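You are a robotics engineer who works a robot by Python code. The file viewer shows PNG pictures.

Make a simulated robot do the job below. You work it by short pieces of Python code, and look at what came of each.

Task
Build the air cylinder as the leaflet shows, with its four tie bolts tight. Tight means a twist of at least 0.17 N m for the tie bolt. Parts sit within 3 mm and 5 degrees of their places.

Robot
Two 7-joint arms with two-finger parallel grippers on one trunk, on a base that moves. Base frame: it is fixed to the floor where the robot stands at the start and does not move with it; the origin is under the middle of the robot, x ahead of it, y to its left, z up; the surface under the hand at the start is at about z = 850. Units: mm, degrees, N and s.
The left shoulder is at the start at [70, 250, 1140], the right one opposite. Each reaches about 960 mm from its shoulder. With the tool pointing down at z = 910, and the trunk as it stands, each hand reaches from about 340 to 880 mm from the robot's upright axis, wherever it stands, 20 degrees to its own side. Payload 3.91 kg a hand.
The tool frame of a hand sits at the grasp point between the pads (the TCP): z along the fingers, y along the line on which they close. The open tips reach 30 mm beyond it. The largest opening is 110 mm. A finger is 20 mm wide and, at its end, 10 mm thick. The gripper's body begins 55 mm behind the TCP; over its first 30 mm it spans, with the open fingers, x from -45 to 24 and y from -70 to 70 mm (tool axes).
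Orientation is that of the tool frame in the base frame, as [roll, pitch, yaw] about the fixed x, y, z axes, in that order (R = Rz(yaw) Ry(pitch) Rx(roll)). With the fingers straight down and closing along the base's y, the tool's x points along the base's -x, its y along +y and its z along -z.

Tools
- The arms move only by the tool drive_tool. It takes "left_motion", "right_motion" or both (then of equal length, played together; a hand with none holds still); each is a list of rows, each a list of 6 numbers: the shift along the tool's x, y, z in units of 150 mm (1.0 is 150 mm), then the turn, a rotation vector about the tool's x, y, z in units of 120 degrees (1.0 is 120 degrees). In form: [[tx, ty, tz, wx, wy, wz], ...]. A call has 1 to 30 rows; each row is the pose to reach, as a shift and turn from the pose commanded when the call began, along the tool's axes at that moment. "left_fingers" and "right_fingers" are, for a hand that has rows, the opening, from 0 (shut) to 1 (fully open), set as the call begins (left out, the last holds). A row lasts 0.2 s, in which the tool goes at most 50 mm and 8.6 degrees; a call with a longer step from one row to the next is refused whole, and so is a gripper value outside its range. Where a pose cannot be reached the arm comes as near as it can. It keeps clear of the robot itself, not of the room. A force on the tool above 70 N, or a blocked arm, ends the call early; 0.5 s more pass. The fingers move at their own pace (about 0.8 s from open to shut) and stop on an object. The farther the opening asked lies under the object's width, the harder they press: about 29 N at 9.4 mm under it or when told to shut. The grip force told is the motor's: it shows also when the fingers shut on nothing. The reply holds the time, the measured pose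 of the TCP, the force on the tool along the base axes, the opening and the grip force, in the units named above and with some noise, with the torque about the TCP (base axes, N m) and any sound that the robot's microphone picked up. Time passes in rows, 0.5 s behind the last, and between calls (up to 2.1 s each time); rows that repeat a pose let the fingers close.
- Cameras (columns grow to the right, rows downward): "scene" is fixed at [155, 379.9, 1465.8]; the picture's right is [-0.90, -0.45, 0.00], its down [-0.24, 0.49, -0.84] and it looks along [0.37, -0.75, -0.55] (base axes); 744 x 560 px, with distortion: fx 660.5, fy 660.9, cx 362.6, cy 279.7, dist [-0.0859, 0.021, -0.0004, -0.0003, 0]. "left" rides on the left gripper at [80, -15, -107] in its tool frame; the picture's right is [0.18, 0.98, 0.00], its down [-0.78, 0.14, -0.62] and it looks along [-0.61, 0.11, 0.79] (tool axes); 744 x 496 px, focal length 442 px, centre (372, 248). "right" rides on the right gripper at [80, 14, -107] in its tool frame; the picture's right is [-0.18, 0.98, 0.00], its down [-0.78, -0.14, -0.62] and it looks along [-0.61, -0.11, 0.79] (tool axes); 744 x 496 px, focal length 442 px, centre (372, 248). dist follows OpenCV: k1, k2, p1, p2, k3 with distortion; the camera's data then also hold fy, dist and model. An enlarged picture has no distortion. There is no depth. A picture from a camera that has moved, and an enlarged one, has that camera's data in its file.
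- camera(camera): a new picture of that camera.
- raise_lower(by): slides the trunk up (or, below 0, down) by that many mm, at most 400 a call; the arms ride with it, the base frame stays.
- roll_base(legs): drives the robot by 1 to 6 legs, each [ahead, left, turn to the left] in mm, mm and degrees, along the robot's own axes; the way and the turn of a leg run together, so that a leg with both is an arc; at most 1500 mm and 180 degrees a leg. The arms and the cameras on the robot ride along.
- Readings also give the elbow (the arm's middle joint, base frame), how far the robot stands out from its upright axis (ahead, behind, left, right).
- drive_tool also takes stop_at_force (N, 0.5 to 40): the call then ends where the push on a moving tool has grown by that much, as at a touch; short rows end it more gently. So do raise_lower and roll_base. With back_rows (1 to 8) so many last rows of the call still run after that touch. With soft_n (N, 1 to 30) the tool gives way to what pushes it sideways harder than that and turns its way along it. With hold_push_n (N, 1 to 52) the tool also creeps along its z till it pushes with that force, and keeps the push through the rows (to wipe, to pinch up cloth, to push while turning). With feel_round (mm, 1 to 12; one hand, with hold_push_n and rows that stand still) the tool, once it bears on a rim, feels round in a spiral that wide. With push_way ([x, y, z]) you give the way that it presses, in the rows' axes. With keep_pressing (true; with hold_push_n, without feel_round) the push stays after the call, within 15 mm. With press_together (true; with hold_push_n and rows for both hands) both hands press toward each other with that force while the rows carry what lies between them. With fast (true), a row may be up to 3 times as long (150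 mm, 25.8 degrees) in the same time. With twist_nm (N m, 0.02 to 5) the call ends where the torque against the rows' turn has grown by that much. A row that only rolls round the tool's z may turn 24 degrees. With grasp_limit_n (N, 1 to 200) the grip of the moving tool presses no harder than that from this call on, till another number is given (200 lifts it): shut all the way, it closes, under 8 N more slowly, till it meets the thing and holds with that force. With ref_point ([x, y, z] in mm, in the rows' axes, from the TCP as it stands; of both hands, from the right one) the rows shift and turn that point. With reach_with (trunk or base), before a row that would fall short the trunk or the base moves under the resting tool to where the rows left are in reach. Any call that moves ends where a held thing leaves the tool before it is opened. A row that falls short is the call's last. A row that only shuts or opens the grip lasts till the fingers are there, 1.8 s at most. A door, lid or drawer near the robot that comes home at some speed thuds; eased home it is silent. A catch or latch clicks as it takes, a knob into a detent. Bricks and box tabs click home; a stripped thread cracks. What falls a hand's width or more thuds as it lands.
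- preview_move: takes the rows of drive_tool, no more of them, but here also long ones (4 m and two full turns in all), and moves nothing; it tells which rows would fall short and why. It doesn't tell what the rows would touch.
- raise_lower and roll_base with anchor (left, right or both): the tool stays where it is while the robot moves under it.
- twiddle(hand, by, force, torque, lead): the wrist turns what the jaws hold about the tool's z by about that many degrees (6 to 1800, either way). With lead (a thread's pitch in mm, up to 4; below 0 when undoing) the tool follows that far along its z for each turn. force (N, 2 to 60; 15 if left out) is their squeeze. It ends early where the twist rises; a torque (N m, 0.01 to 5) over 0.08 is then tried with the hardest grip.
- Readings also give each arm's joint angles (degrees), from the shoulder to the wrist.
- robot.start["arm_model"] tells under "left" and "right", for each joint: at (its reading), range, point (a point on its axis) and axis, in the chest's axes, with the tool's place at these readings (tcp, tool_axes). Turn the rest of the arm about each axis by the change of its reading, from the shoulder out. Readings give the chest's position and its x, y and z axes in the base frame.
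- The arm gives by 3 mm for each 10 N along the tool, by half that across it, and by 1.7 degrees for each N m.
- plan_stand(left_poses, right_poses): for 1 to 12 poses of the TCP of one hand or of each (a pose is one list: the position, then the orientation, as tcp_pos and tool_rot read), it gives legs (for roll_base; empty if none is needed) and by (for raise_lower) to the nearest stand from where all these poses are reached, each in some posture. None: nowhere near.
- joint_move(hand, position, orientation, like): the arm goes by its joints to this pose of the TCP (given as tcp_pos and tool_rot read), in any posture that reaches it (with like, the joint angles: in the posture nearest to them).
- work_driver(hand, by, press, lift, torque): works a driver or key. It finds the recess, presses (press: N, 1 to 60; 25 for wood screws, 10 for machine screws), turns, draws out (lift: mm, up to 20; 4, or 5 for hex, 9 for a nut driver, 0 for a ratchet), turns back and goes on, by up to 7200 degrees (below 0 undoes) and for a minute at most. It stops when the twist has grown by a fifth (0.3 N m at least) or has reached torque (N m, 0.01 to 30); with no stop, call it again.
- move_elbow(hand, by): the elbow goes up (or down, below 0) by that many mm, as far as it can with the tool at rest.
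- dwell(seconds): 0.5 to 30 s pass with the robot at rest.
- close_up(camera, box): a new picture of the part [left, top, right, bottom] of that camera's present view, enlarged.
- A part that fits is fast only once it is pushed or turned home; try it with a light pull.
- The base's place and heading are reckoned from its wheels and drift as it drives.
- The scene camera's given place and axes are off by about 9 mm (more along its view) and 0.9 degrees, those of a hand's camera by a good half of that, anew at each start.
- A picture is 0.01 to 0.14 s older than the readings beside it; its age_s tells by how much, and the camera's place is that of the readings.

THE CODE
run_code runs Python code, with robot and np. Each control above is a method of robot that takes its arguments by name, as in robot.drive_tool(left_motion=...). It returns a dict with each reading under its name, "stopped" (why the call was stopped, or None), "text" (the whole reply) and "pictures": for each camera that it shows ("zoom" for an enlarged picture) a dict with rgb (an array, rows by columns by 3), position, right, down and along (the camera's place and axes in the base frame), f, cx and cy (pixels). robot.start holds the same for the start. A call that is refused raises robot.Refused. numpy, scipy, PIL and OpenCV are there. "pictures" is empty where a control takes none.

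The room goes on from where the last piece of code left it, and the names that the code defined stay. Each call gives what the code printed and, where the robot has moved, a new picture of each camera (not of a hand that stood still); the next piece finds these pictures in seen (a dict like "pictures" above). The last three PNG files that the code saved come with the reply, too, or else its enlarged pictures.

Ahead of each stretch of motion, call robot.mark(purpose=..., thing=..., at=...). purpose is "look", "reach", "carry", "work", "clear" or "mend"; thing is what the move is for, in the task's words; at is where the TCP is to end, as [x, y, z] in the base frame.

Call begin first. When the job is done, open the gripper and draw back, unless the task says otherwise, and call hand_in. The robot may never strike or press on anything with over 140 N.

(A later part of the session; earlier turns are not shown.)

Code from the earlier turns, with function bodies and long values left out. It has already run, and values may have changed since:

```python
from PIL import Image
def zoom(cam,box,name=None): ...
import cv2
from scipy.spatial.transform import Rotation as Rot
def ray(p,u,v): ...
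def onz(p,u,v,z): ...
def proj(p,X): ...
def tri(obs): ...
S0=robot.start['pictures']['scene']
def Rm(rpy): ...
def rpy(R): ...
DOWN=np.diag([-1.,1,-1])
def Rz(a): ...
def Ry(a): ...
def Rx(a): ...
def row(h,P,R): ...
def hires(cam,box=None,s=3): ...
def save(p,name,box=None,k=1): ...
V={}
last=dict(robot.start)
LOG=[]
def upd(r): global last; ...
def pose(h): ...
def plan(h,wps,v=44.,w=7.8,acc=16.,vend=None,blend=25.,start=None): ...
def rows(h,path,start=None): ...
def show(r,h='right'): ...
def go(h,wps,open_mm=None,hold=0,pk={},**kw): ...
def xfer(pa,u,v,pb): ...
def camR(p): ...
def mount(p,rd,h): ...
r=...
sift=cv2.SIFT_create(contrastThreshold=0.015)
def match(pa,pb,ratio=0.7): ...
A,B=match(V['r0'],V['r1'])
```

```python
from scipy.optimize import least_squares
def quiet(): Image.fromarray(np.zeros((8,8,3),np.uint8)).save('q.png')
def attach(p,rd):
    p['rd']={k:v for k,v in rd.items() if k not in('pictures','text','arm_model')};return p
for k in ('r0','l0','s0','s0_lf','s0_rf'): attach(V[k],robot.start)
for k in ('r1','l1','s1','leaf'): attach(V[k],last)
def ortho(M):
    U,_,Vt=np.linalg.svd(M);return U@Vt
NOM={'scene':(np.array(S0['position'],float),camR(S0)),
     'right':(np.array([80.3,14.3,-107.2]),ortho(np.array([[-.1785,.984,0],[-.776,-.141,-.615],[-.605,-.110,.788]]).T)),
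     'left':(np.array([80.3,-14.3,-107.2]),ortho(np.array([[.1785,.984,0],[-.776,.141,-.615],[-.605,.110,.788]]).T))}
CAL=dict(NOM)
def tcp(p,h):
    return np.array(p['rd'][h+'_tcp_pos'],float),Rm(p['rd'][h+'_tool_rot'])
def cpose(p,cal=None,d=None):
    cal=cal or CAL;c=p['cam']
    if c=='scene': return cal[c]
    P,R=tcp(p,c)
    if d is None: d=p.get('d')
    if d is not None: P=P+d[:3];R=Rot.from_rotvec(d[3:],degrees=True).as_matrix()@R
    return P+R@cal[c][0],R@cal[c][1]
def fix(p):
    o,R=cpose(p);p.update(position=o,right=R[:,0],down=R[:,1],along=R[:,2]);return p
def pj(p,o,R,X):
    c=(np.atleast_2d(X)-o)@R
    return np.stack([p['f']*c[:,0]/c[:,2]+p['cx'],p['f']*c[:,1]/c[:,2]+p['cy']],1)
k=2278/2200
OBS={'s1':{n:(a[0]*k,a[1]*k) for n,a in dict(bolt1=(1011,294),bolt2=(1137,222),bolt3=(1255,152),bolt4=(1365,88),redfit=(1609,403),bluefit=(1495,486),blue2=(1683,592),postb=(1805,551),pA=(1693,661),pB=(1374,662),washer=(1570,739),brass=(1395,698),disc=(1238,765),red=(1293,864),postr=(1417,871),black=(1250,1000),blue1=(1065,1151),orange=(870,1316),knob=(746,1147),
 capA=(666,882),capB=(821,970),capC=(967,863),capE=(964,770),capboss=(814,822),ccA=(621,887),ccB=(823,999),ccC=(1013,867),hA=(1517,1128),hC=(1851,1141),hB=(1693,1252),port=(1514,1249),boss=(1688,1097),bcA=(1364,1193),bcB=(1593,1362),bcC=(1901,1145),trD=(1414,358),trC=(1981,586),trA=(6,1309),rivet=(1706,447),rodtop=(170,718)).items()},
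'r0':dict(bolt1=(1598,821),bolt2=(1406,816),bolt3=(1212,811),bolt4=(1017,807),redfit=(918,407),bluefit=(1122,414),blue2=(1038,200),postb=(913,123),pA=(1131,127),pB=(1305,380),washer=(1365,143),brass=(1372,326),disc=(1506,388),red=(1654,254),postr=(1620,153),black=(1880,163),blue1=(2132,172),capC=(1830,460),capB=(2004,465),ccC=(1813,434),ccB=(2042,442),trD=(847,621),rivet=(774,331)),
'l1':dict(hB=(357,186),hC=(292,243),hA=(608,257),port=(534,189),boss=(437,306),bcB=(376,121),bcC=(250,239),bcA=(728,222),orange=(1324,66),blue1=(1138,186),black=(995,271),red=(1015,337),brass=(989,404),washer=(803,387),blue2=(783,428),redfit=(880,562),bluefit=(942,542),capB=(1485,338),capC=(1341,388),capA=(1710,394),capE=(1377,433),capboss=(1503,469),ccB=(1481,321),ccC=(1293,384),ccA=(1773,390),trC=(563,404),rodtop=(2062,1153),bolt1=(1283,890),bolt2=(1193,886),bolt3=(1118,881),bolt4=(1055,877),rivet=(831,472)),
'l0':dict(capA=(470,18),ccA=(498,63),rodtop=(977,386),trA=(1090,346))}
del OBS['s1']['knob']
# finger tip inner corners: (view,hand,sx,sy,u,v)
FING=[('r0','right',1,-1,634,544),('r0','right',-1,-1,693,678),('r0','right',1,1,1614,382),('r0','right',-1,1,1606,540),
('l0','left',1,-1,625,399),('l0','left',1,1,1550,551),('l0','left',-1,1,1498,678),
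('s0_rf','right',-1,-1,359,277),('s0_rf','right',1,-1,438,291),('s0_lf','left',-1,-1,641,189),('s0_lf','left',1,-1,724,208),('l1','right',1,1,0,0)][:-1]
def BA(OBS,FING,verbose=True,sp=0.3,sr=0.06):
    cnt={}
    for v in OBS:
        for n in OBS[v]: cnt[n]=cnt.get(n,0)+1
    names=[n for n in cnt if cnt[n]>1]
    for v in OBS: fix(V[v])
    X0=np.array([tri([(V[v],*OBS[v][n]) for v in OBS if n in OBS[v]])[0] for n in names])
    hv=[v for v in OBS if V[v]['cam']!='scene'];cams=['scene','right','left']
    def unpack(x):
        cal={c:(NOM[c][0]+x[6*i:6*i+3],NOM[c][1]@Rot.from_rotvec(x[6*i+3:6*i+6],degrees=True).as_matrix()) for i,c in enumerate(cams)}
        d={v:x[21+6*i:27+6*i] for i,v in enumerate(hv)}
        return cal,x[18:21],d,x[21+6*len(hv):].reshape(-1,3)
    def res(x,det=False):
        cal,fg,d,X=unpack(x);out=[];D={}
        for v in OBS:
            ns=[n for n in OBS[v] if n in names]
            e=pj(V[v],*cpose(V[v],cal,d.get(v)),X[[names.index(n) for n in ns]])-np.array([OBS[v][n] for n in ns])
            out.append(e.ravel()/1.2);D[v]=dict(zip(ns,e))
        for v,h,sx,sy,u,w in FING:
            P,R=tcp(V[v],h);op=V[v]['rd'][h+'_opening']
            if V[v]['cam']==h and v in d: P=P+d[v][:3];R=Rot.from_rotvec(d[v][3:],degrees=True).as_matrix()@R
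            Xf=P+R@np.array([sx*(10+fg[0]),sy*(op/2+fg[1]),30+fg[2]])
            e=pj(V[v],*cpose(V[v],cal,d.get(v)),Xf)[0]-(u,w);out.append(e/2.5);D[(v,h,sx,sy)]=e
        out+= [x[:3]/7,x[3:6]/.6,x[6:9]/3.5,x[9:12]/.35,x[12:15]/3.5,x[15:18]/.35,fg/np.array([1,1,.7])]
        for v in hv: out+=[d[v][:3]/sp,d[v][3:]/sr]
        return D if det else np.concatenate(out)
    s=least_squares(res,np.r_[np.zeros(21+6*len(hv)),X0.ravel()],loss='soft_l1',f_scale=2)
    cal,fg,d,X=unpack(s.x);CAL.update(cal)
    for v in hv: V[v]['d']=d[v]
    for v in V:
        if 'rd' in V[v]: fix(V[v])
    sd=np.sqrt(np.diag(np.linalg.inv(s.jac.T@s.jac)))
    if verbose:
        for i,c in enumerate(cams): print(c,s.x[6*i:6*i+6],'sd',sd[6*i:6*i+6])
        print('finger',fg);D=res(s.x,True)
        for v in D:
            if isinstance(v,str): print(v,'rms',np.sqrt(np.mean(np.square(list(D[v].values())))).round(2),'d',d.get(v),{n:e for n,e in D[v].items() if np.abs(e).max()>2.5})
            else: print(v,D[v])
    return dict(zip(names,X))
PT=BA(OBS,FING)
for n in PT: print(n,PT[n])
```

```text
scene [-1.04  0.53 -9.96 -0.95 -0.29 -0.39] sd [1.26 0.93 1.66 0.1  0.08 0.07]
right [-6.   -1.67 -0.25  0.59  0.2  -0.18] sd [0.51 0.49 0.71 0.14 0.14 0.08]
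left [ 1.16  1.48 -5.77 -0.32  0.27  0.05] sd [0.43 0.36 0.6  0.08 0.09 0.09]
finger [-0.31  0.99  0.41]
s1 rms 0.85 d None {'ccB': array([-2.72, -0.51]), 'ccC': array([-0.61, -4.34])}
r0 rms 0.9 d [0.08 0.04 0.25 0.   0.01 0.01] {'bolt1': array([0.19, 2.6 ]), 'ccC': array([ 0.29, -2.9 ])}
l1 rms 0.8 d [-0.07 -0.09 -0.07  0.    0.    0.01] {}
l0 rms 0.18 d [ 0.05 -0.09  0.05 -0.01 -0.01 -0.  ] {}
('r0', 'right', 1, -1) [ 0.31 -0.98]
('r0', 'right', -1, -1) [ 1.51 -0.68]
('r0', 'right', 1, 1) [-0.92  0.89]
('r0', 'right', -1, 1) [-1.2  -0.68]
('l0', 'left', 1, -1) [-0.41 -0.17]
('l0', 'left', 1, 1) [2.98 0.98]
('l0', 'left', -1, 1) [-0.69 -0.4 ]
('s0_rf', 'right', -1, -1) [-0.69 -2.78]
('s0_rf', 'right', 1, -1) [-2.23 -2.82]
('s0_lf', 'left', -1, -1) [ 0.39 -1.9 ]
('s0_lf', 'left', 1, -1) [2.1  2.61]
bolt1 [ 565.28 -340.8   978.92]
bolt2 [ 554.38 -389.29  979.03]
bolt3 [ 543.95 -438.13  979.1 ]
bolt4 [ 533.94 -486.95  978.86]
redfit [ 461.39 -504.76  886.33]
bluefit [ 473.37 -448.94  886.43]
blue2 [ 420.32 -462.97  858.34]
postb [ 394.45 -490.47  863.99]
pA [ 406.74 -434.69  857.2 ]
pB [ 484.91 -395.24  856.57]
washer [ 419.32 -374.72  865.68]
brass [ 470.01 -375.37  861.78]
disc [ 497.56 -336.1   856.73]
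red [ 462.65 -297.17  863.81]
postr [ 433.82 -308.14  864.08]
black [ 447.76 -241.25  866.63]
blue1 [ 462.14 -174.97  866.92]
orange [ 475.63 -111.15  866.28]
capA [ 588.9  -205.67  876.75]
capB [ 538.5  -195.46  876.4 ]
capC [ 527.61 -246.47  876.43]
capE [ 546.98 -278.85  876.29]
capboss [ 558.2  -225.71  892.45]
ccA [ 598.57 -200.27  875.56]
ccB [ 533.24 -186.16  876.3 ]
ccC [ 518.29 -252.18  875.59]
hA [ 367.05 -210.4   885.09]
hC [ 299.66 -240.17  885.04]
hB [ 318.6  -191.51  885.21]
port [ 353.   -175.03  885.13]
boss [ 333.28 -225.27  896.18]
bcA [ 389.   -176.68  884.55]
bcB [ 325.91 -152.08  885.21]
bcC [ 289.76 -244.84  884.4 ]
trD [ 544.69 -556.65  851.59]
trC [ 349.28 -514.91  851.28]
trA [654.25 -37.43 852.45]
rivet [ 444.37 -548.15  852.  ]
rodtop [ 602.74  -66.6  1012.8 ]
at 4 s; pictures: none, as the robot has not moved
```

```python
from scipy.ndimage import map_coordinates,gaussian_filter
def circ(c,r,th,Rn=None):
    L=np.stack([r*np.cos(th),r*np.sin(th),0*th],1)
    return np.array(c)+(L if Rn is None else L@Rn.T)
def smooth(p):
    if 'sm' not in p: p['sm']=cv2.GaussianBlur(p['rgb'].astype(np.float32),(0,0),1.0)
    return p['sm']
def snap(p,uv,nrm,w,minmag=2.0):
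    sm=smooth(p);t=np.arange(-w-1,w+1.01,0.5)
    q=uv[:,None,:]+t[None,:,None]*nrm[:,None,:]
    prof=cv2.remap(sm,q[...,0].astype(np.float32),q[...,1].astype(np.float32),cv2.INTER_LINEAR,borderMode=cv2.BORDER_REPLICATE)
    g=np.linalg.norm(prof[:,4:]-prof[:,:-4],axis=2)/2;tt=t[2:-2]
    i=np.argmax(g*np.exp(-(tt/(1.5*w))**2),1);ok=(i>0)&(i<len(tt)-1);i=np.clip(i,1,len(tt)-2);a=np.arange(len(i))
    y0,y1,y2=g[a,i-1],g[a,i],g[a,i+1];den=y0-2*y1+y2;off=np.where(den<0,0.5*(y0-y2)/np.where(den<0,den,-1),0)
    H,W=sm.shape[:2];ok&=(y1>minmag)&(uv[:,0]>w)&(uv[:,0]<W-w)&(uv[:,1]>w)&(uv[:,1]<H-w)
    return uv+(tt[i]+np.clip(off,-1,1)*0.5)[:,None]*nrm,ok
def cp(p): return p['position'],np.array([p['right'],p['down'],p['along']]).T
def P2(p,X): return pj(p,*cp(p),X)
def arcs(p,c,part,n=72):
    th=np.linspace(0,2*np.pi,n,endpoint=False)
    if part=='all': return th
    a=np.arctan2(p['position'][1]-c[1],p['position'][0]-c[0]);cs=np.cos(th-a)
    return th[cs>0.1] if part=='near' else th[cs<-0.0] if part=='far' else th[np.abs(cs)<0.35]
def fitc(views,model,x0,free,ws=(1.5,0.8,0.5),name='',minmag=2.0):
    """model(x)-> list of (centre,radius,part[,Rn]); ws search width in mm"""
    x=np.array(x0,float);free=list(free)
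    for wmm in ws:
        E=[]
        for p in views:
            for j,m in enumerate(model(x)):
                c,r,part=m[:3];Rn=m[3] if len(m)>3 else None
                th=arcs(p,c,part) if isinstance(part,str) else np.radians(part)
                uv=P2(p,circ(c,r,th,Rn));tg=P2(p,circ(c,r,th+.01,Rn))-uv;tg/=np.linalg.norm(tg,axis=1)[:,None];nr=np.stack([tg[:,1],-tg[:,0]],1)
                ppm=p['f']/((np.array(c)-p['position'])@p['along'])
                e,ok=snap(p,uv,nr,max(2.5,round(wmm*ppm)),minmag)
                E.append((p,j,th[ok],e[ok],nr[ok],ppm))
        def res(y):
            xx=x.copy();xx[free]=y;M=model(xx)
            return np.concatenate([((P2(p,circ(M[j][0],M[j][1],th,M[j][3] if len(M[j])>3 else None))-e)*nr).sum(1)/ppm for p,j,th,e,nr,ppm in E])
        s=least_squares(res,x[free],loss='cauchy',f_scale=0.15);x[free]=s.x
    if name: print(name,x,'n',len(s.fun),'inl',round(np.mean(np.abs(s.fun)<0.25),2))
    return x
def crop(p,C,half=30,size=360,circles=(),pts=(),lines=(),rot=False):
    C=np.array(C,float);uv=P2(p,C)[0];ppm=p['f']/((C-p['position'])@p['along']);k=size/(2*half*ppm)
    M=np.array([[k,0,size/2-k*uv[0]],[0,k,size/2-k*uv[1]]])
    im=cv2.warpAffine(p['rgb'],M,(size,size),flags=cv2.INTER_CUBIC)
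    T=lambda X:(P2(p,X)*k+M[:,2])
    for m in circles:
        for q in T(circ(m[0],m[1],np.linspace(0,2*np.pi,48,endpoint=False),m[3] if len(m)>3 else None)): cv2.circle(im,(int(q[0]*8),int(q[1]*8)),7,(0,255,255),-1,cv2.LINE_AA,3)
    for X in pts:
        q=T(X)[0];cv2.drawMarker(im,(int(round(q[0])),int(round(q[1]))),(255,0,255),cv2.MARKER_CROSS,9,1)
    for a,b in lines:
        for q in T(np.linspace(a,b,25)): cv2.circle(im,(int(q[0]*8),int(q[1]*8)),7,(255,255,0),-1,cv2.LINE_AA,3)
    return im[::-1,::-1].copy() if rot else im
def sheet(ims,n=4,name='a'):
    while len(ims)%n and len(ims)>n: ims=ims+[0*ims[0]]
    save(np.vstack([np.hstack(ims[i:i+n]) for i in range(0,len(ims),n)]),name)
ring=lambda x:[(x[:3],x[3],'far'),(x[:3],x[4],'near'),(x[:3]-[0,0,x[5]],x[3],'near')]
s1=V['s1']
PT['green']=onz(s1,636*k,1519*k,864);PT['yellow']=onz(s1,504*k,1369*k,857);PT['knob']=onz(s1,746*k,1147*k,876)
G={};ims=[]
for n,ro,ri,t,vs in [('green',26.5,20.5,3,['s1']),('orange',15.5,8.5,5,['s1','l1']),('blue1',19,11,6,['s1','l1','r0']),('black',18,11,6,['s1','l1','r0']),('blue2',19,11,6,['s1','r0']),('washer',19,6.5,4,['s1','l1','r0']),('brass',11.5,6.5,9,['s1','l1','r0']),('yellow',15,6.5,4,['s1']),('red',15,6.5,11,['s1','l1','r0'])]:
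    G[n]=fitc([V[v] for v in vs],ring,list(PT[n])+[ro,ri,t],[0,1,2,3,4,5] if len(vs)>1 else [0,1,3,4,5],name=n)
    ims.append(crop(s1,G[n][:3],30 if n=='green' else 23,circles=ring(G[n])))
sheet(ims,5)
```

```text
green [490.36 -42.48 864.    27.    19.82   1.97] n 99 inl 0.91
orange [ 475.01 -109.93  867.44   15.81    8.77    4.49] n 194 inl 0.97
blue1 [ 462.32 -174.97  867.22   19.35   10.71    6.03] n 263 inl 0.76
black [ 448.04 -241.47  867.09   18.45   10.48    5.54] n 267 inl 0.73
blue2 [ 420.55 -462.95  858.62   19.52   11.74    5.51] n 208 inl 0.89
washer [ 419.52 -374.7   866.09   19.18    6.8     4.79] n 297 inl 0.81
brass [ 470.06 -375.27  861.86   11.89    6.63    8.75] n 301 inl 0.83
yellow [542.96 -69.08 857.    14.95   6.71   4.63] n 104 inl 1.0
red [ 462.61 -296.67  864.22   15.22    6.75   10.99] n 288 inl 0.76
at 4 s; pictures: a.png
```

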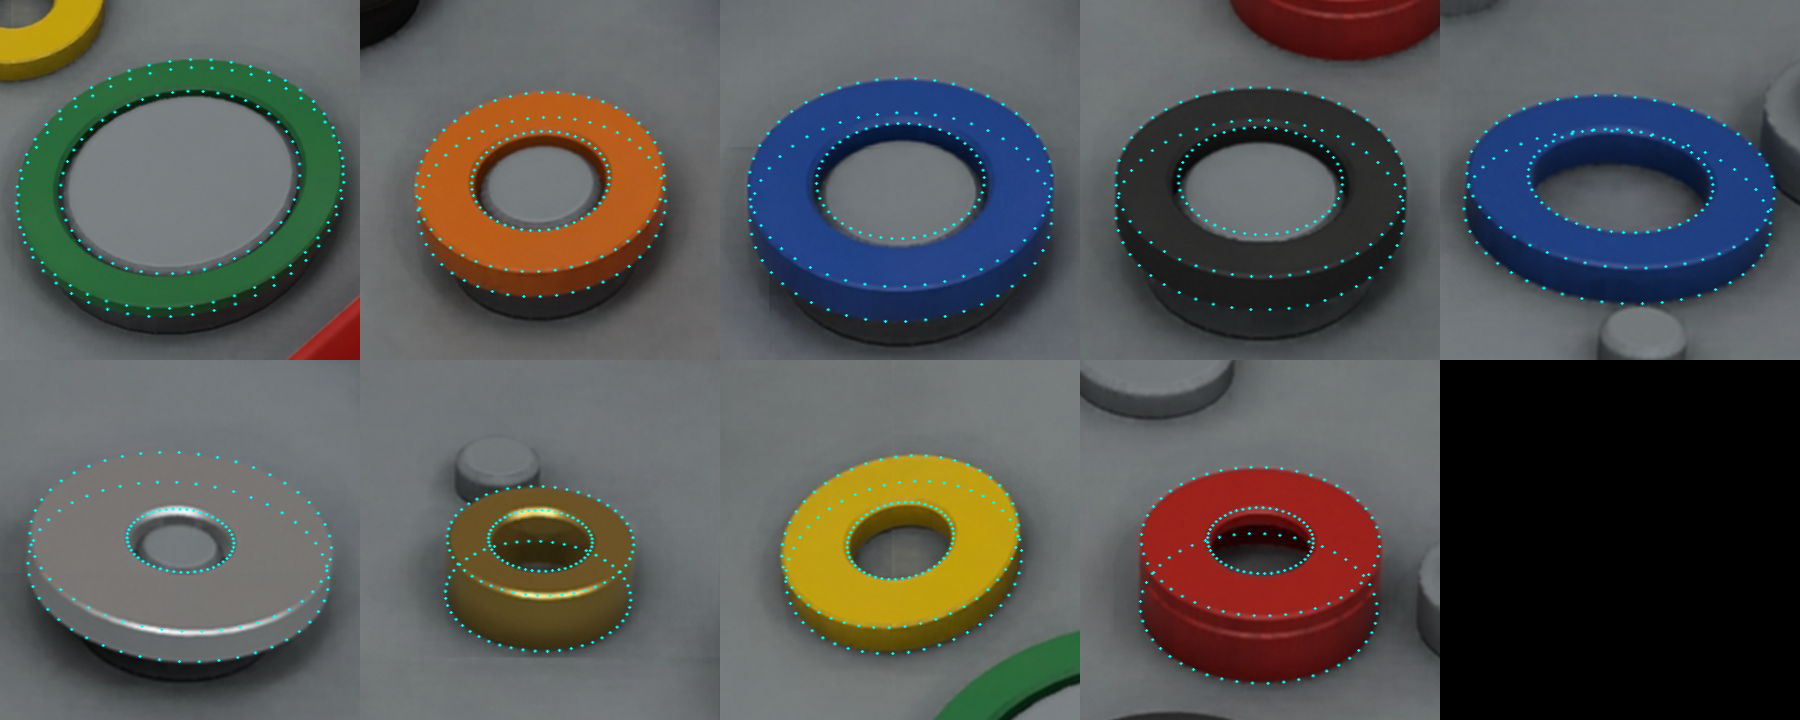

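```python
l1=V['l1'];l0=V['l0'];r0=V['r0']
Z=np.array([0,0,1.])
def at(c,z): return np.array([c[0],c[1],z])
def zof(p,c,r,u,v,side=1):
    # height at which the near (1) / far (-1) point of a circle about c shows at pixel row v
    a=np.array(p['position'][:2])-c[:2];a=a/np.linalg.norm(a)*r*side
    zs=np.arange(840,1200,.05);q=P2(p,np.c_[np.full_like(zs,c[0]+a[0]),np.full_like(zs,c[1]+a[1]),zs])
    return zs[np.argmin(np.linalg.norm(q-(u,v),axis=1))]
rod=PT['rodtop']
m=lambda x:[(at(x,x[2]),x[3],'far'),(at(x,x[4]),x[3],'near')]
z0=zof(s1,rod,19,250*k,1262*k);print(z0)
fl=fitc([s1,l1,l0],m,[rod[0],rod[1],z0,19,z0-5],range(5),name='flange')
zh=zof(s1,fl,11,243*k,1177*k);zb=zof(s1,fl,11,258*k,1235*k);print('hub top',zh,'hub bottom',zb,'holder bottom',zof(s1,fl,12,272*k,1335*k))
tb=tri([(s1,525*k,1108*k),(l1,1925,190),(l0,752,50)]);print('tube pad',tb)
tt=tri([(s1,490*k,835*k),(l1,1812,674)]);print('tube top',tt)
tu=fitc([s1,l1,l0],lambda x:[(x[:3],x[3],'all')],list(tt[0])+[23.5],range(4),name='tube',minmag=.7)
sp=fitc([s1,l1],lambda x:[(x[:3],x[3],'far'),(at(x,x[4]),x[3],'near')],[333.3,-225.3,893.2,19.3,885.1],range(5),name='spigot',minmag=1)
bo=fitc([s1,l1],lambda x:[(x[:3],x[3],'far'),(at(x,x[4]),x[3],'near')],[333.3,-225.3,896.2,7.6,893.2],range(5),name='boss',minmag=1,ws=(.7,.5))
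kn=fitc([s1,l1],lambda x:[(x[:3],x[3],'far'),(at(x,852.8),x[4],'near')],list(onz(s1,746*k,1152*k,873))+[13,10],range(5),name='knob')
ims=[crop(s1,fl[:3],32,450,circles=m(fl)+[(at(fl,zh),11)]),crop(l1,fl[:3],32,450,circles=m(fl),rot=True),crop(s1,tu[:3],32,450,circles=[(tu[:3],tu[3]),(tu[:3],20.5)]),crop(l1,tu[:3],32,450,circles=[(tu[:3],tu[3])],rot=True),
crop(s1,sp[:3],25,450,circles=[(sp[:3],sp[3]),(at(sp,sp[4]),sp[3])]),crop(s1,sp[:3],10,450),crop(l1,sp[:3],25,450,rot=True),crop(l1,kn[:3]-8*Z,25,450,circles=[(kn[:3],kn[3]),(at(kn,852.8),kn[4])],rot=True)]
sheet(ims,4)
```

```text
883.0999999999608
flange [602.3  -66.51 883.01  19.17 878.35] n 166 inl 0.7
hub top 900.3999999999451 hub bottom 883.2999999999606 holder bottom 854.3999999999869
tube pad (array([ 587.67, -140.24,  857.25]), [0.77, 0.44, 0.4])
tube top (array([ 587.16, -139.43,  938.44]), [0.43, 0.43])
tube [ 586.75 -139.85  938.86   23.94] n 206 inl 0.69
spigot [ 333.3  -224.69  893.02   19.88  885.44] n 135 inl 0.81
boss [ 333.33 -224.93  895.76    7.87  893.32] n 128 inl 0.81
knob [ 523.03 -136.9   872.89   13.65    7.92] n 111 inl 0.75
at 4 s; pictures: a.png
```

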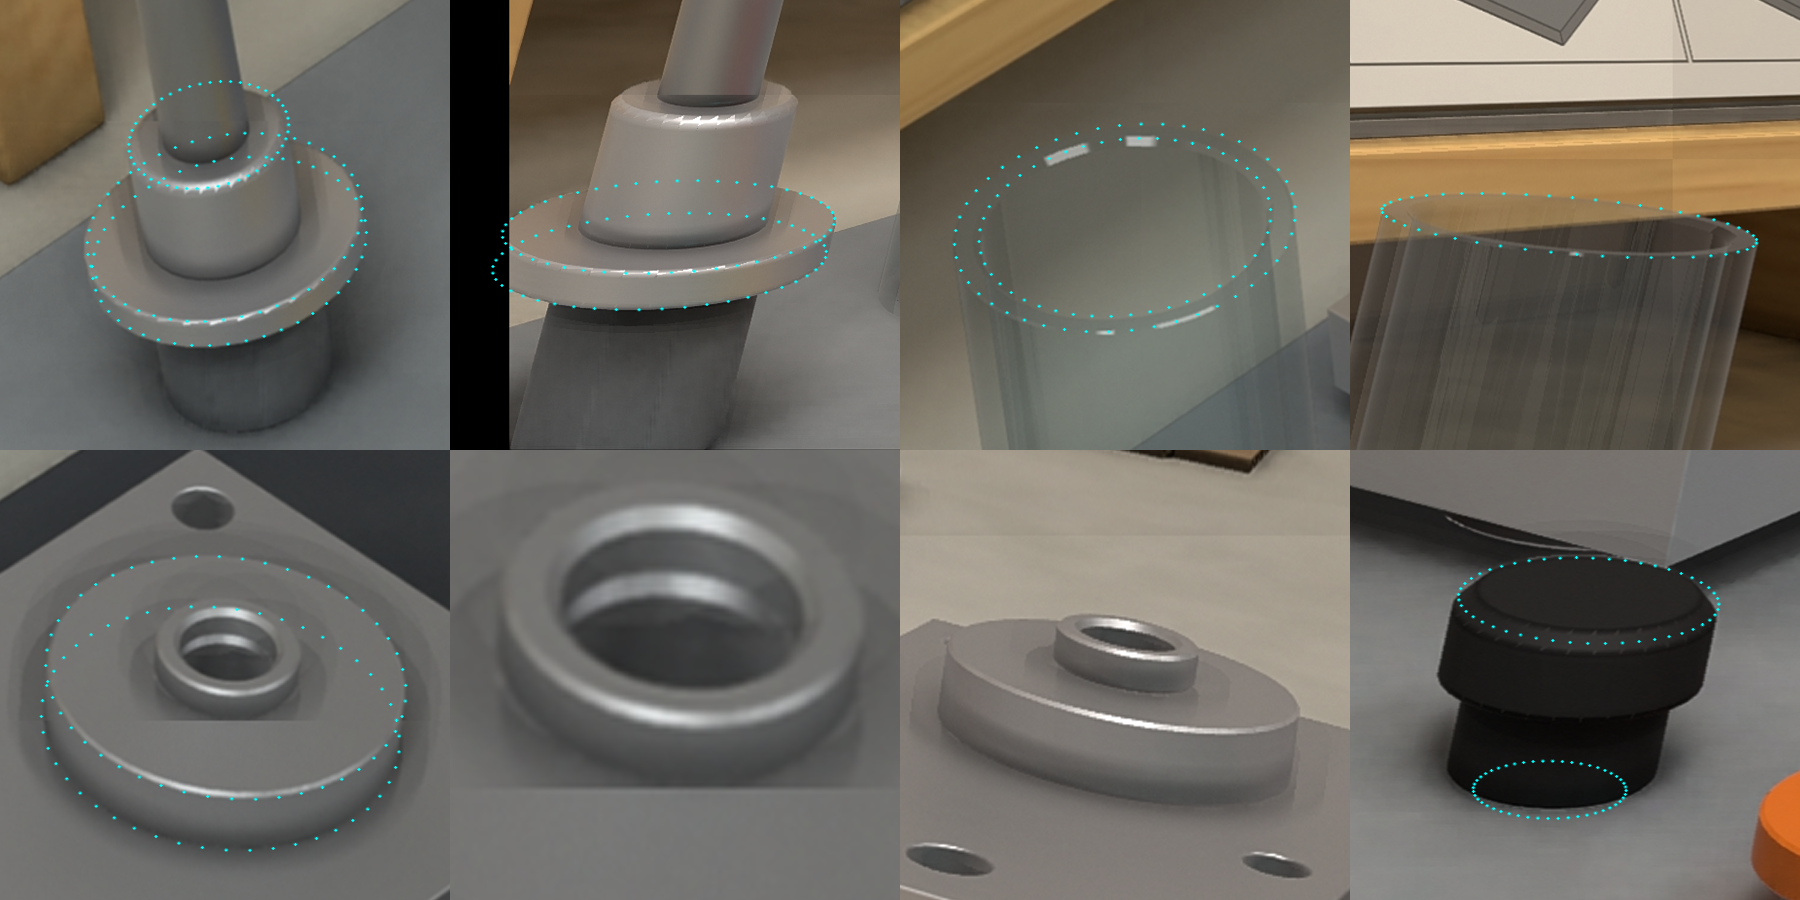

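```python
def box_for(cam,C,half):
    """box in the plain picture round a 3D point"""
    p=dict(cam=cam,rd=last);o,R=cpose(p)
    if cam=='scene':
        q=dict(S0);q.update(position=o,right=R[:,0],down=R[:,1],along=R[:,2])
    else: q=dict(position=o,right=R[:,0],down=R[:,1],along=R[:,2],f=441.7,cx=372.,cy=248.)
    uv=proj(q,C)[0];h=half*q['f']/((np.array(C)-o)@R[:,2]);return uv,h
def look(cam,C,half=30,s=None,key=None):
    W,H=(744,560) if cam=='scene' else (744,496)
    uv,h=box_for(cam,C,half)
    s=s or float(np.clip(H/(2*h),1.3,6))
    hw=max(h,W/s/2);hh=max(h,H/s/2)
    x0=np.clip(uv[0]-hw,0,max(W-2*hw,0));y0=np.clip(uv[1]-hh,0,max(H-2*hh,0))
    p=fix(attach(hires(cam,[x0,y0,min(x0+2*hw,W),min(y0+2*hh,H)],s),last))
    if key: V[key]=p
    return p
g=G['green']
robot.mark(purpose='reach',thing='green ring',at=[490,-42,892])
r=go('right',[([482,-80,975],DOWN),([g[0],g[1],922],DOWN)],open_mm=68,pk=dict(blend=40))
V['r2']=fix(attach(hires('right',[0,0,744,330],3),last));save(V['r2'],'a',k=.7)
```

```text
t 8.3 stop: None | right [491.0, -42.2, 922.1] [180.0, 0.0, 180.0] F [0.6, 0.4, 0.6] T [-0.01, 0.0, 0.0] open 68.2 grip 0.2 q [83.7, 26.3, -86.8, 111.8, -95.3, 92.4, -94.9]
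   > right joints allow a turn about the tool's z of: [270.0, -70.0]
at 8 s; pictures: scene, right, a.png
```

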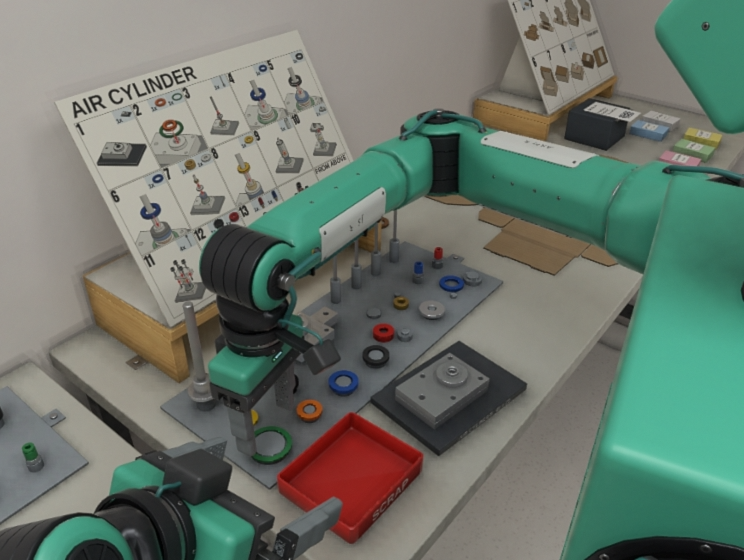

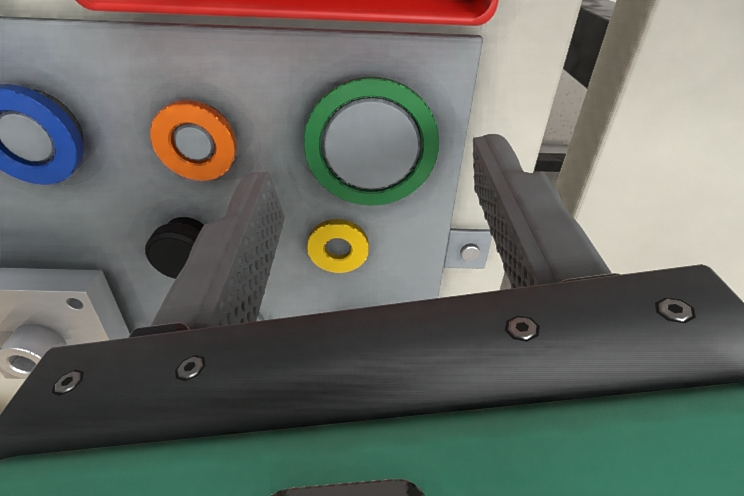

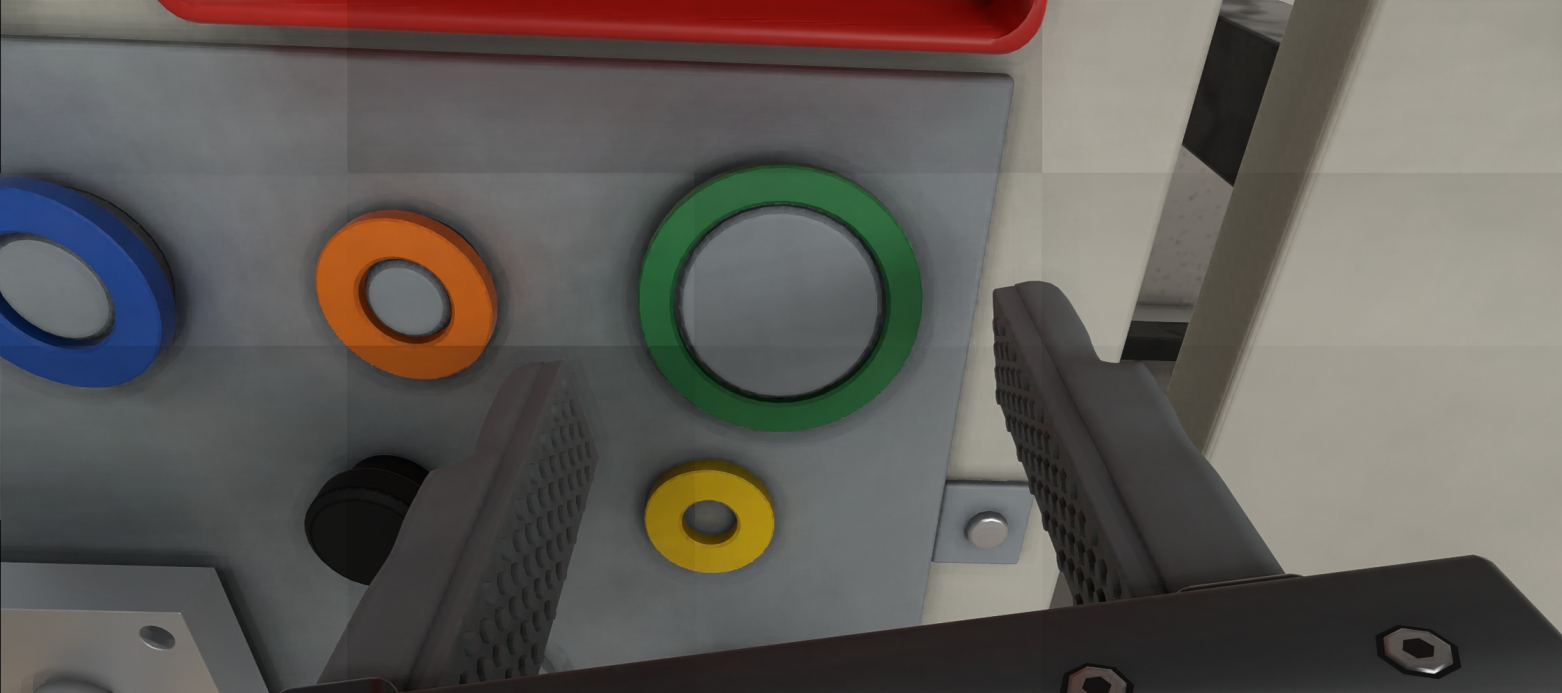

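```python
r2=V['r2']
sil=lambda x:[(x[:3],x[3],'far'),(x[:3]-[0,0,x[5]],x[3],'near')]
def ringobs(v,n,ws=(2,1,.5)):
    p=V[v];x=fitc([p],sil,G[n],[0,1],ws=ws)
    OBS.setdefault(v,{})[n]=tuple(P2(p,x[:3])[0]);return x
G['green'][5]=2.5
for v,ns in [('s1','green orange blue1 black blue2 washer brass yellow red'),('r0','blue1 black blue2 washer brass red'),('l1','orange blue1'),('r2','green orange yellow')]:
    for n in ns.split():
        x=ringobs(v,n)
        if v=='r2': print(v,n,x-G[n])
OBS['r2'].update(capB=(157/.7,637/.7),ccB=(181/.7,613/.7))
FING+=[('r2','right',1,-1,560/.7,361/.7),('r2','right',-1,-1,598/.7,457/.7),('r2','right',1,1,993/.7,289/.7)]
PT=BA(OBS,FING)
for n in G: print(n,PT[n],PT[n]-G[n][:3])
print(PT['boss'],PT['rodtop'])
P,R=pose('right')
p=look('left',P+[0,0,60],125,s=2,key='l2')
T=lambda x,y,z:P+R@np.array([x,y,z])
save(crop(p,P+[-15,0,60],130,1000,lines=[(T(24,70,-55),T(24,70,-85)),(T(-45,70,-55),T(-45,70,-85)),(T(24,70,-55),T(-45,70,-55)),(T(10,44,30),T(-10,44,30))],pts=[T(*CAL['right'][0])],rot=True),'a')
```

```text
r2 green [ 0.98 -0.35  0.    0.    0.    0.  ]
r2 orange [ 1.06 -1.26  0.    0.    0.    0.  ]
r2 yellow [ 1.42 -0.04  0.    0.    0.    0.  ]
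scene [ -0.53   0.17 -10.89  -0.92  -0.28  -0.35] sd [1.23 0.87 1.54 0.1  0.08 0.06]
right [-5.84 -2.02 -0.18  0.62  0.35 -0.13] sd [0.45 0.38 0.67 0.14 0.12 0.07]
left [ 1.35  1.75 -5.39 -0.36  0.19  0.12] sd [0.41 0.36 0.58 0.08 0.08 0.08]
finger [-0.26  1.14  0.79]
s1 rms 0.73 d None {'ccC': array([-1.02, -3.57])}
r0 rms 0.76 d [0.08 0.05 0.37 0.   0.01 0.03] {'bolt1': array([0.22, 2.63])}
l1 rms 0.86 d [ 0.14 -0.19 -0.07  0.01 -0.02  0.02] {'ccB': array([-3.8 , -0.65])}
l0 rms 0.18 d [ 0.08 -0.12  0.05 -0.01 -0.02  0.  ] {}
r2 rms 0.37 d [-0.31  0.19 -0.22  0.01  0.01 -0.01] {}
('r0', 'right', 1, -1) [-1.05 -0.85]
('r0', 'right', -1, -1) [ 0.33 -0.  ]
('r0', 'right', 1, 1) [-1.43  0.71]
('r0', 'right', -1, 1) [-1.87 -0.49]
('l0', 'left', 1, -1) [-2.64  0.12]
('l0', 'left', 1, 1) [3.43 0.34]
('l0', 'left', -1, 1) [-0.33 -0.39]
('s0_rf', 'right', -1, -1) [-0.77 -2.69]
('s0_rf', 'right', 1, -1) [-1.83 -2.72]
('s0_lf', 'left', -1, -1) [-0.06 -0.66]
('s0_lf', 'left', 1, -1) [2.21 3.91]
('r2', 'right', 1, -1) [ 4.43 -0.65]
('r2', 'right', -1, -1) [-0.79  0.79]
('r2', 'right', 1, 1) [-0.31  1.67]
green [490.3  -42.38 864.89] [-0.06  0.1   0.89]
orange [ 475.4  -110.52  867.45] [ 0.39 -0.59  0.01]
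blue1 [ 461.86 -174.31  868.31] [-0.46  0.67  1.1 ]
black [ 447.87 -240.69  867.11] [-0.17  0.78  0.03]
blue2 [ 420.34 -462.23  858.83] [-0.2   0.72  0.22]
washer [ 419.39 -374.2   866.06] [-0.13  0.5  -0.03]
brass [ 469.91 -374.55  862.17] [-0.16  0.72  0.31]
yellow [542.22 -68.19 858.76] [-0.73  0.88  1.76]
red [ 462.43 -296.    864.67] [-0.18  0.67  0.45]
[ 333.52 -225.1   896.24] [ 602.49  -66.59 1013.05]
at 8 s; pictures: a.png
```

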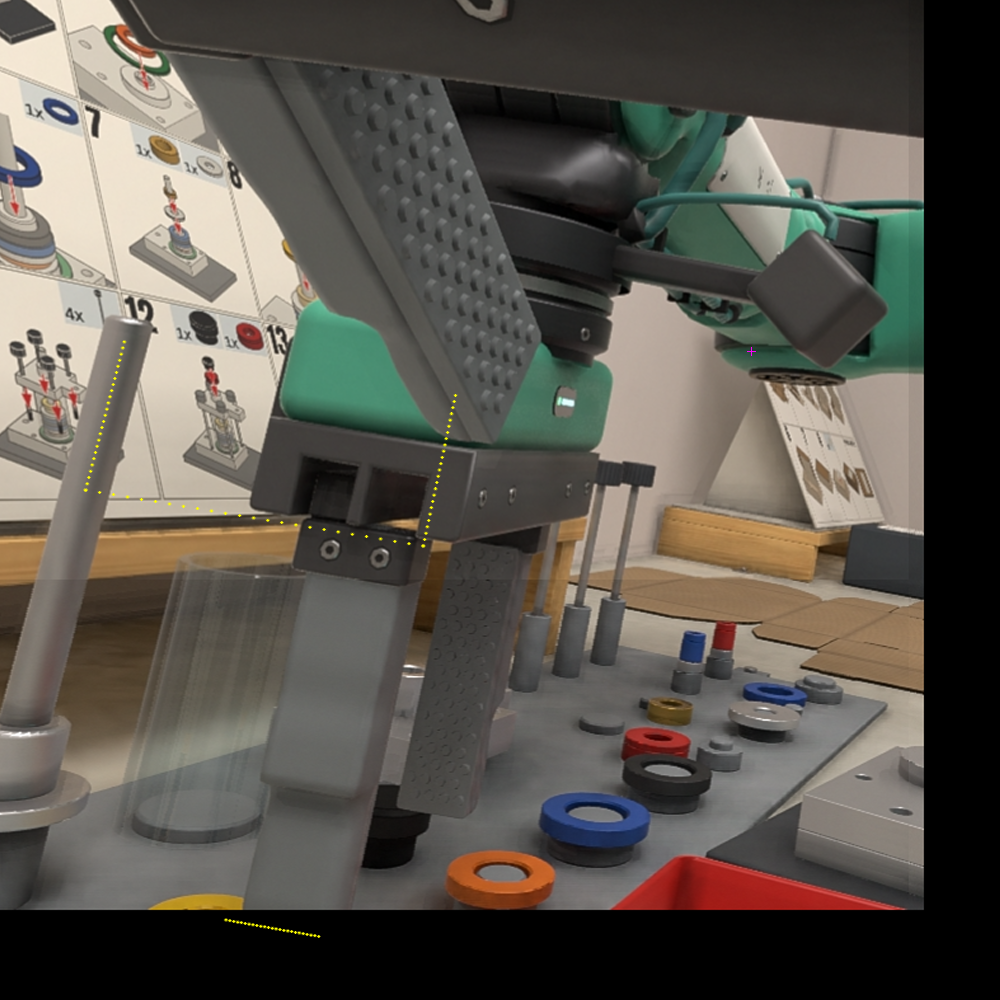

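```python
for n in G: G[n][:3]=PT[n]
pg=fitc([s1],lambda x:[(at(G['green'],853.2),x[0],'near')],[24.],[0],name='green post r',ws=(2,1,.5))
for n,r_ in [('orange',12),('blue1',16),('black',15),('washer',12)]:
    fitc([s1],lambda x:[(at(G[n],853.2),x[0],'near')],[r_],[0],name=n+' post r',ws=(2,1,.5))
p=look('right',G['green'][:3],32,key='t')
x=fitc([p,s1],lambda x:[(x[:3],x[3],'far'),(x[:3]-[0,0,x[5]],x[3],'near')],G['green'],[0,1,2,3,5],name='green')
sheet([crop(p,G['green'][:3]+[-24,-3,0],8,450),crop(s1,G['green'][:3]+[-12,20,-3],10,450,circles=[(x[:3],x[3]),(x[:3]-[0,0,x[5]],x[3])])],2)
```

```text
green post r [22.93] n 32 inl 0.88
orange post r [11.25] n 31 inl 0.74
blue1 post r [14.8] n 32 inl 0.78
black post r [14.21] n 33 inl 0.79
washer post r [12.67] n 29 inl 0.79
green [490.82 -42.68 864.1   27.07  19.82  -0.24] n 138 inl 0.88
at 8 s; pictures: a.png
```

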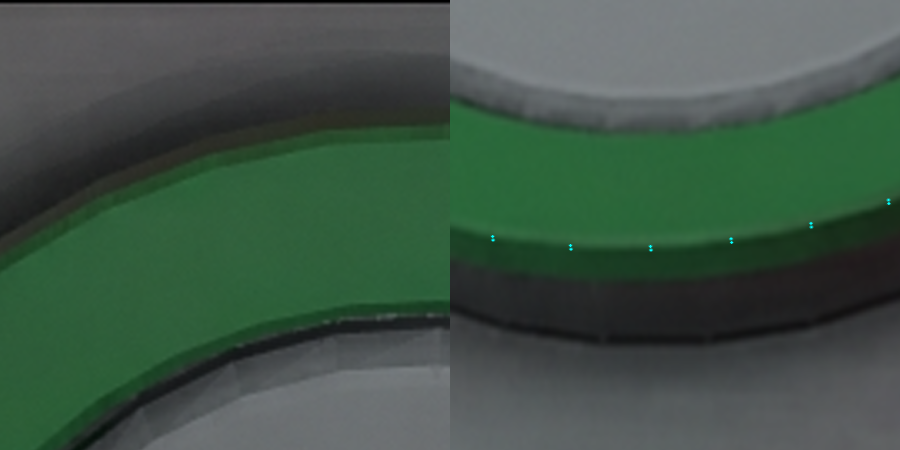

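```python
def grip(h,mm,limit=None):
    kw={} if limit is None else {'grasp_limit_n':limit}
    r=upd(robot.drive_tool(**{h+'_motion':[[0]*6],h+'_fingers':float(np.clip(mm/110.,0,1))},**kw));show(r,h);return r
r=go('right',[([490.6,-42.5,890.4],DOWN)],pk=dict(acc=10))
r=grip('right',0,14)
p=look('right',G['green'][:3],42,key='t');ps=look('scene',G['green'][:3],42)
sheet([crop(p,G['green'][:3],42,600),crop(ps,G['green'][:3],42,600)],2)
```

```text
t 9.4 stop: None | right [488.1, -43.0, 890.8] [180.0, 0.0, 180.0] F [0.4, -0.3, 0.0] T [0.0, 0.0, -0.02] open 68.2 grip 0.1 q [81.2, 26.5, -88.8, 111.6, -98.6, 90.3, -95.0]
   > right joints allow a turn about the tool's z of: [270.0, -70.0]
t 10.6 stop: None | right [488.0, -42.5, 890.7] [-179.8, -0.2, 180.0] F [0.3, -0.1, -0.6] T [0.01, 0.0, -0.01] open 52.8 grip 12.8 q [81.2, 26.4, -88.8, 111.4, -98.4, 90.4, -95.1]
   > right joints allow a turn about the tool's z of: [270.0, -70.0]
at 11 s; pictures: scene, right, a.png
```

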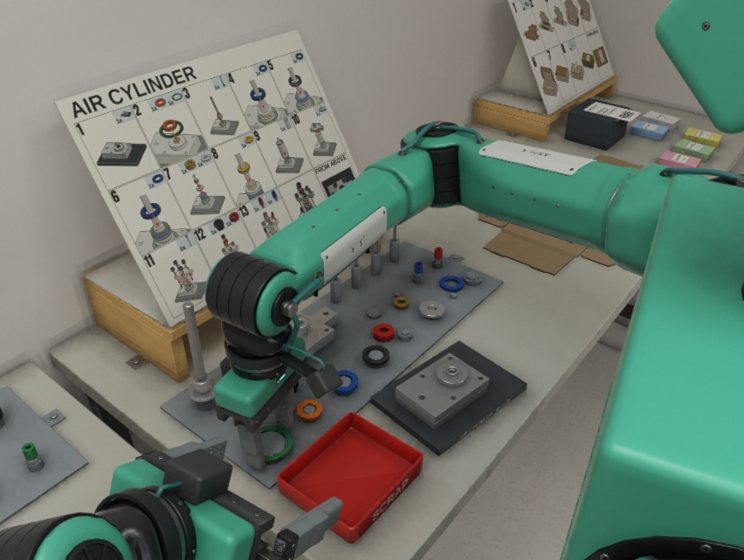

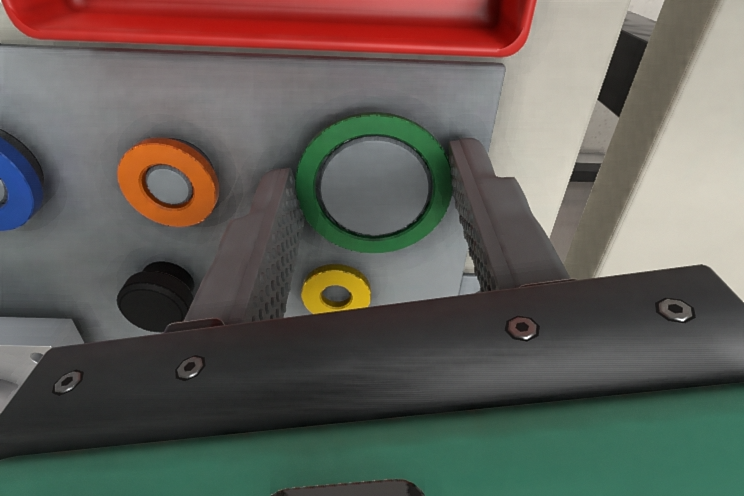

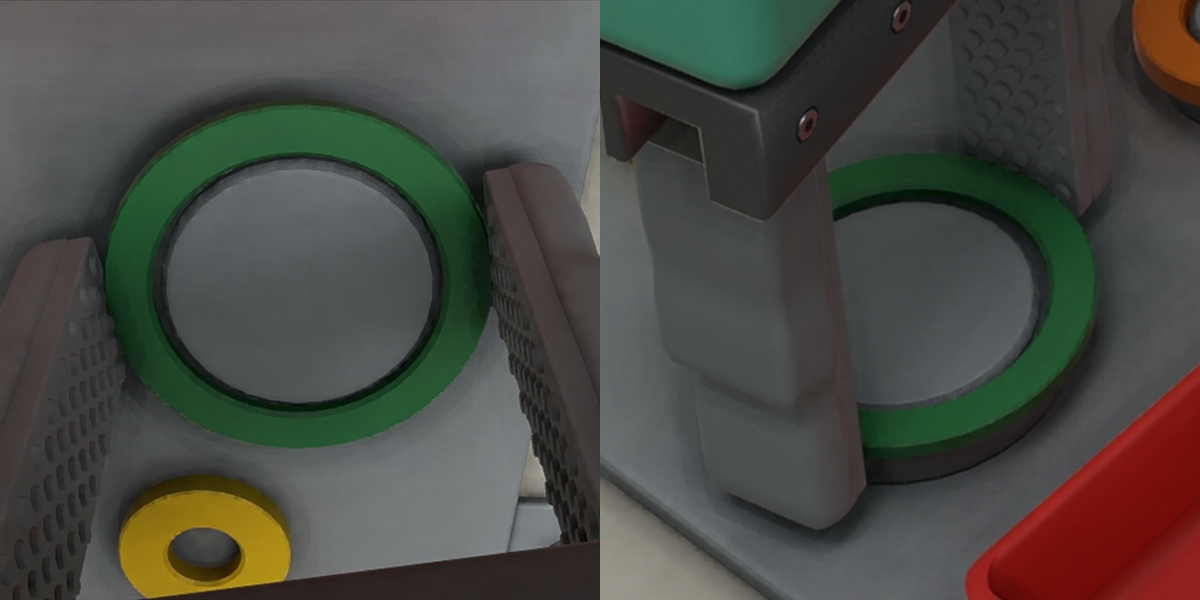

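```python
for l in LOG: print(l['time'],l['chest position'],l['chest axes'][2],l['robot x, y, heading'],l['right_elbow'])
top=lambda x:[(x[:3],x[3],'far'),(x[:3],x[3],'side')]
x=fitc([p],lambda x:[(x[:3],x[3],'far'),(x[:3]-[0,0,x[5]],x[3],'near')],[490.6,-42.5,864.3,27.05,20,2.6],[0,1],name='green in hand cam')
P,R=pose('right');held=R.T@(x[:3]-P);print('ring top centre in tool',held)
AX=np.array([333.4,-225.0])
tgt=at(AX,900.)-DOWN@held
robot.mark(purpose='carry',thing='green ring',at=list(at(AX,888.2)-DOWN@held))
r=go('right',[(at(P,P[2]+45),DOWN),(at(tgt,tgt[2]+40),DOWN),(tgt,DOWN)],pk=dict(blend=22,acc=12))
print(tgt)
C=at(AX,895)
pr=look('right',C,45,key='r3');ps=look('scene',C,45,key='s3');pl=look('left',C,42,key='l3')
sheet([crop(pr,C,45,600),crop(ps,C,45,600),crop(pl,C,45,600,rot=True)],3)
```

```text
4.4 [2.4, -0.4, 1139.8] [0.0025, -0.0005, 1.0] [-0.4, 2.2, -0.1] [135.2, -642.9, 1158.4]
8.3 [3.3, -0.3, 1139.7] [0.0034, 0.0008, 1.0] [-0.4, 2.2, -0.1] [432.7, -410.0, 1096.9]
9.4 [3.3, -0.2, 1139.7] [0.0035, 0.0009, 1.0] [-0.4, 2.2, -0.1] [433.2, -410.3, 1086.8]
10.6 [3.3, -0.3, 1139.7] [0.0034, 0.0008, 1.0] [-0.4, 2.2, -0.1] [433.4, -411.1, 1084.2]
green in hand cam [489.76 -42.54 864.3   27.05  20.     2.6 ] n 65 inl 0.86
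ring top centre in tool [-1.85  0.05 26.39]
t 12.9 stop: None | right [346.3, -209.0, 961.6] [179.9, 0.2, -180.0] F [0.5, -1.0, 0.5] T [0.01, 0.04, -0.01] open 52.8 grip 12.8 q [85.4, 57.5, -81.8, 144.2, -88.3, 94.5, -93.4]
   > right hand out of reach, approached as far as the arm can: row 9 (row 9: joint 4 at its end (1 is at the shoulder); short by 17.0 mm and 0.0 degrees)
   > right joints allow a turn about the tool's z of: [260.0, -70.0]
[ 331.55 -225.05  926.39]
at 13 s; pictures: scene, right, a.png
```

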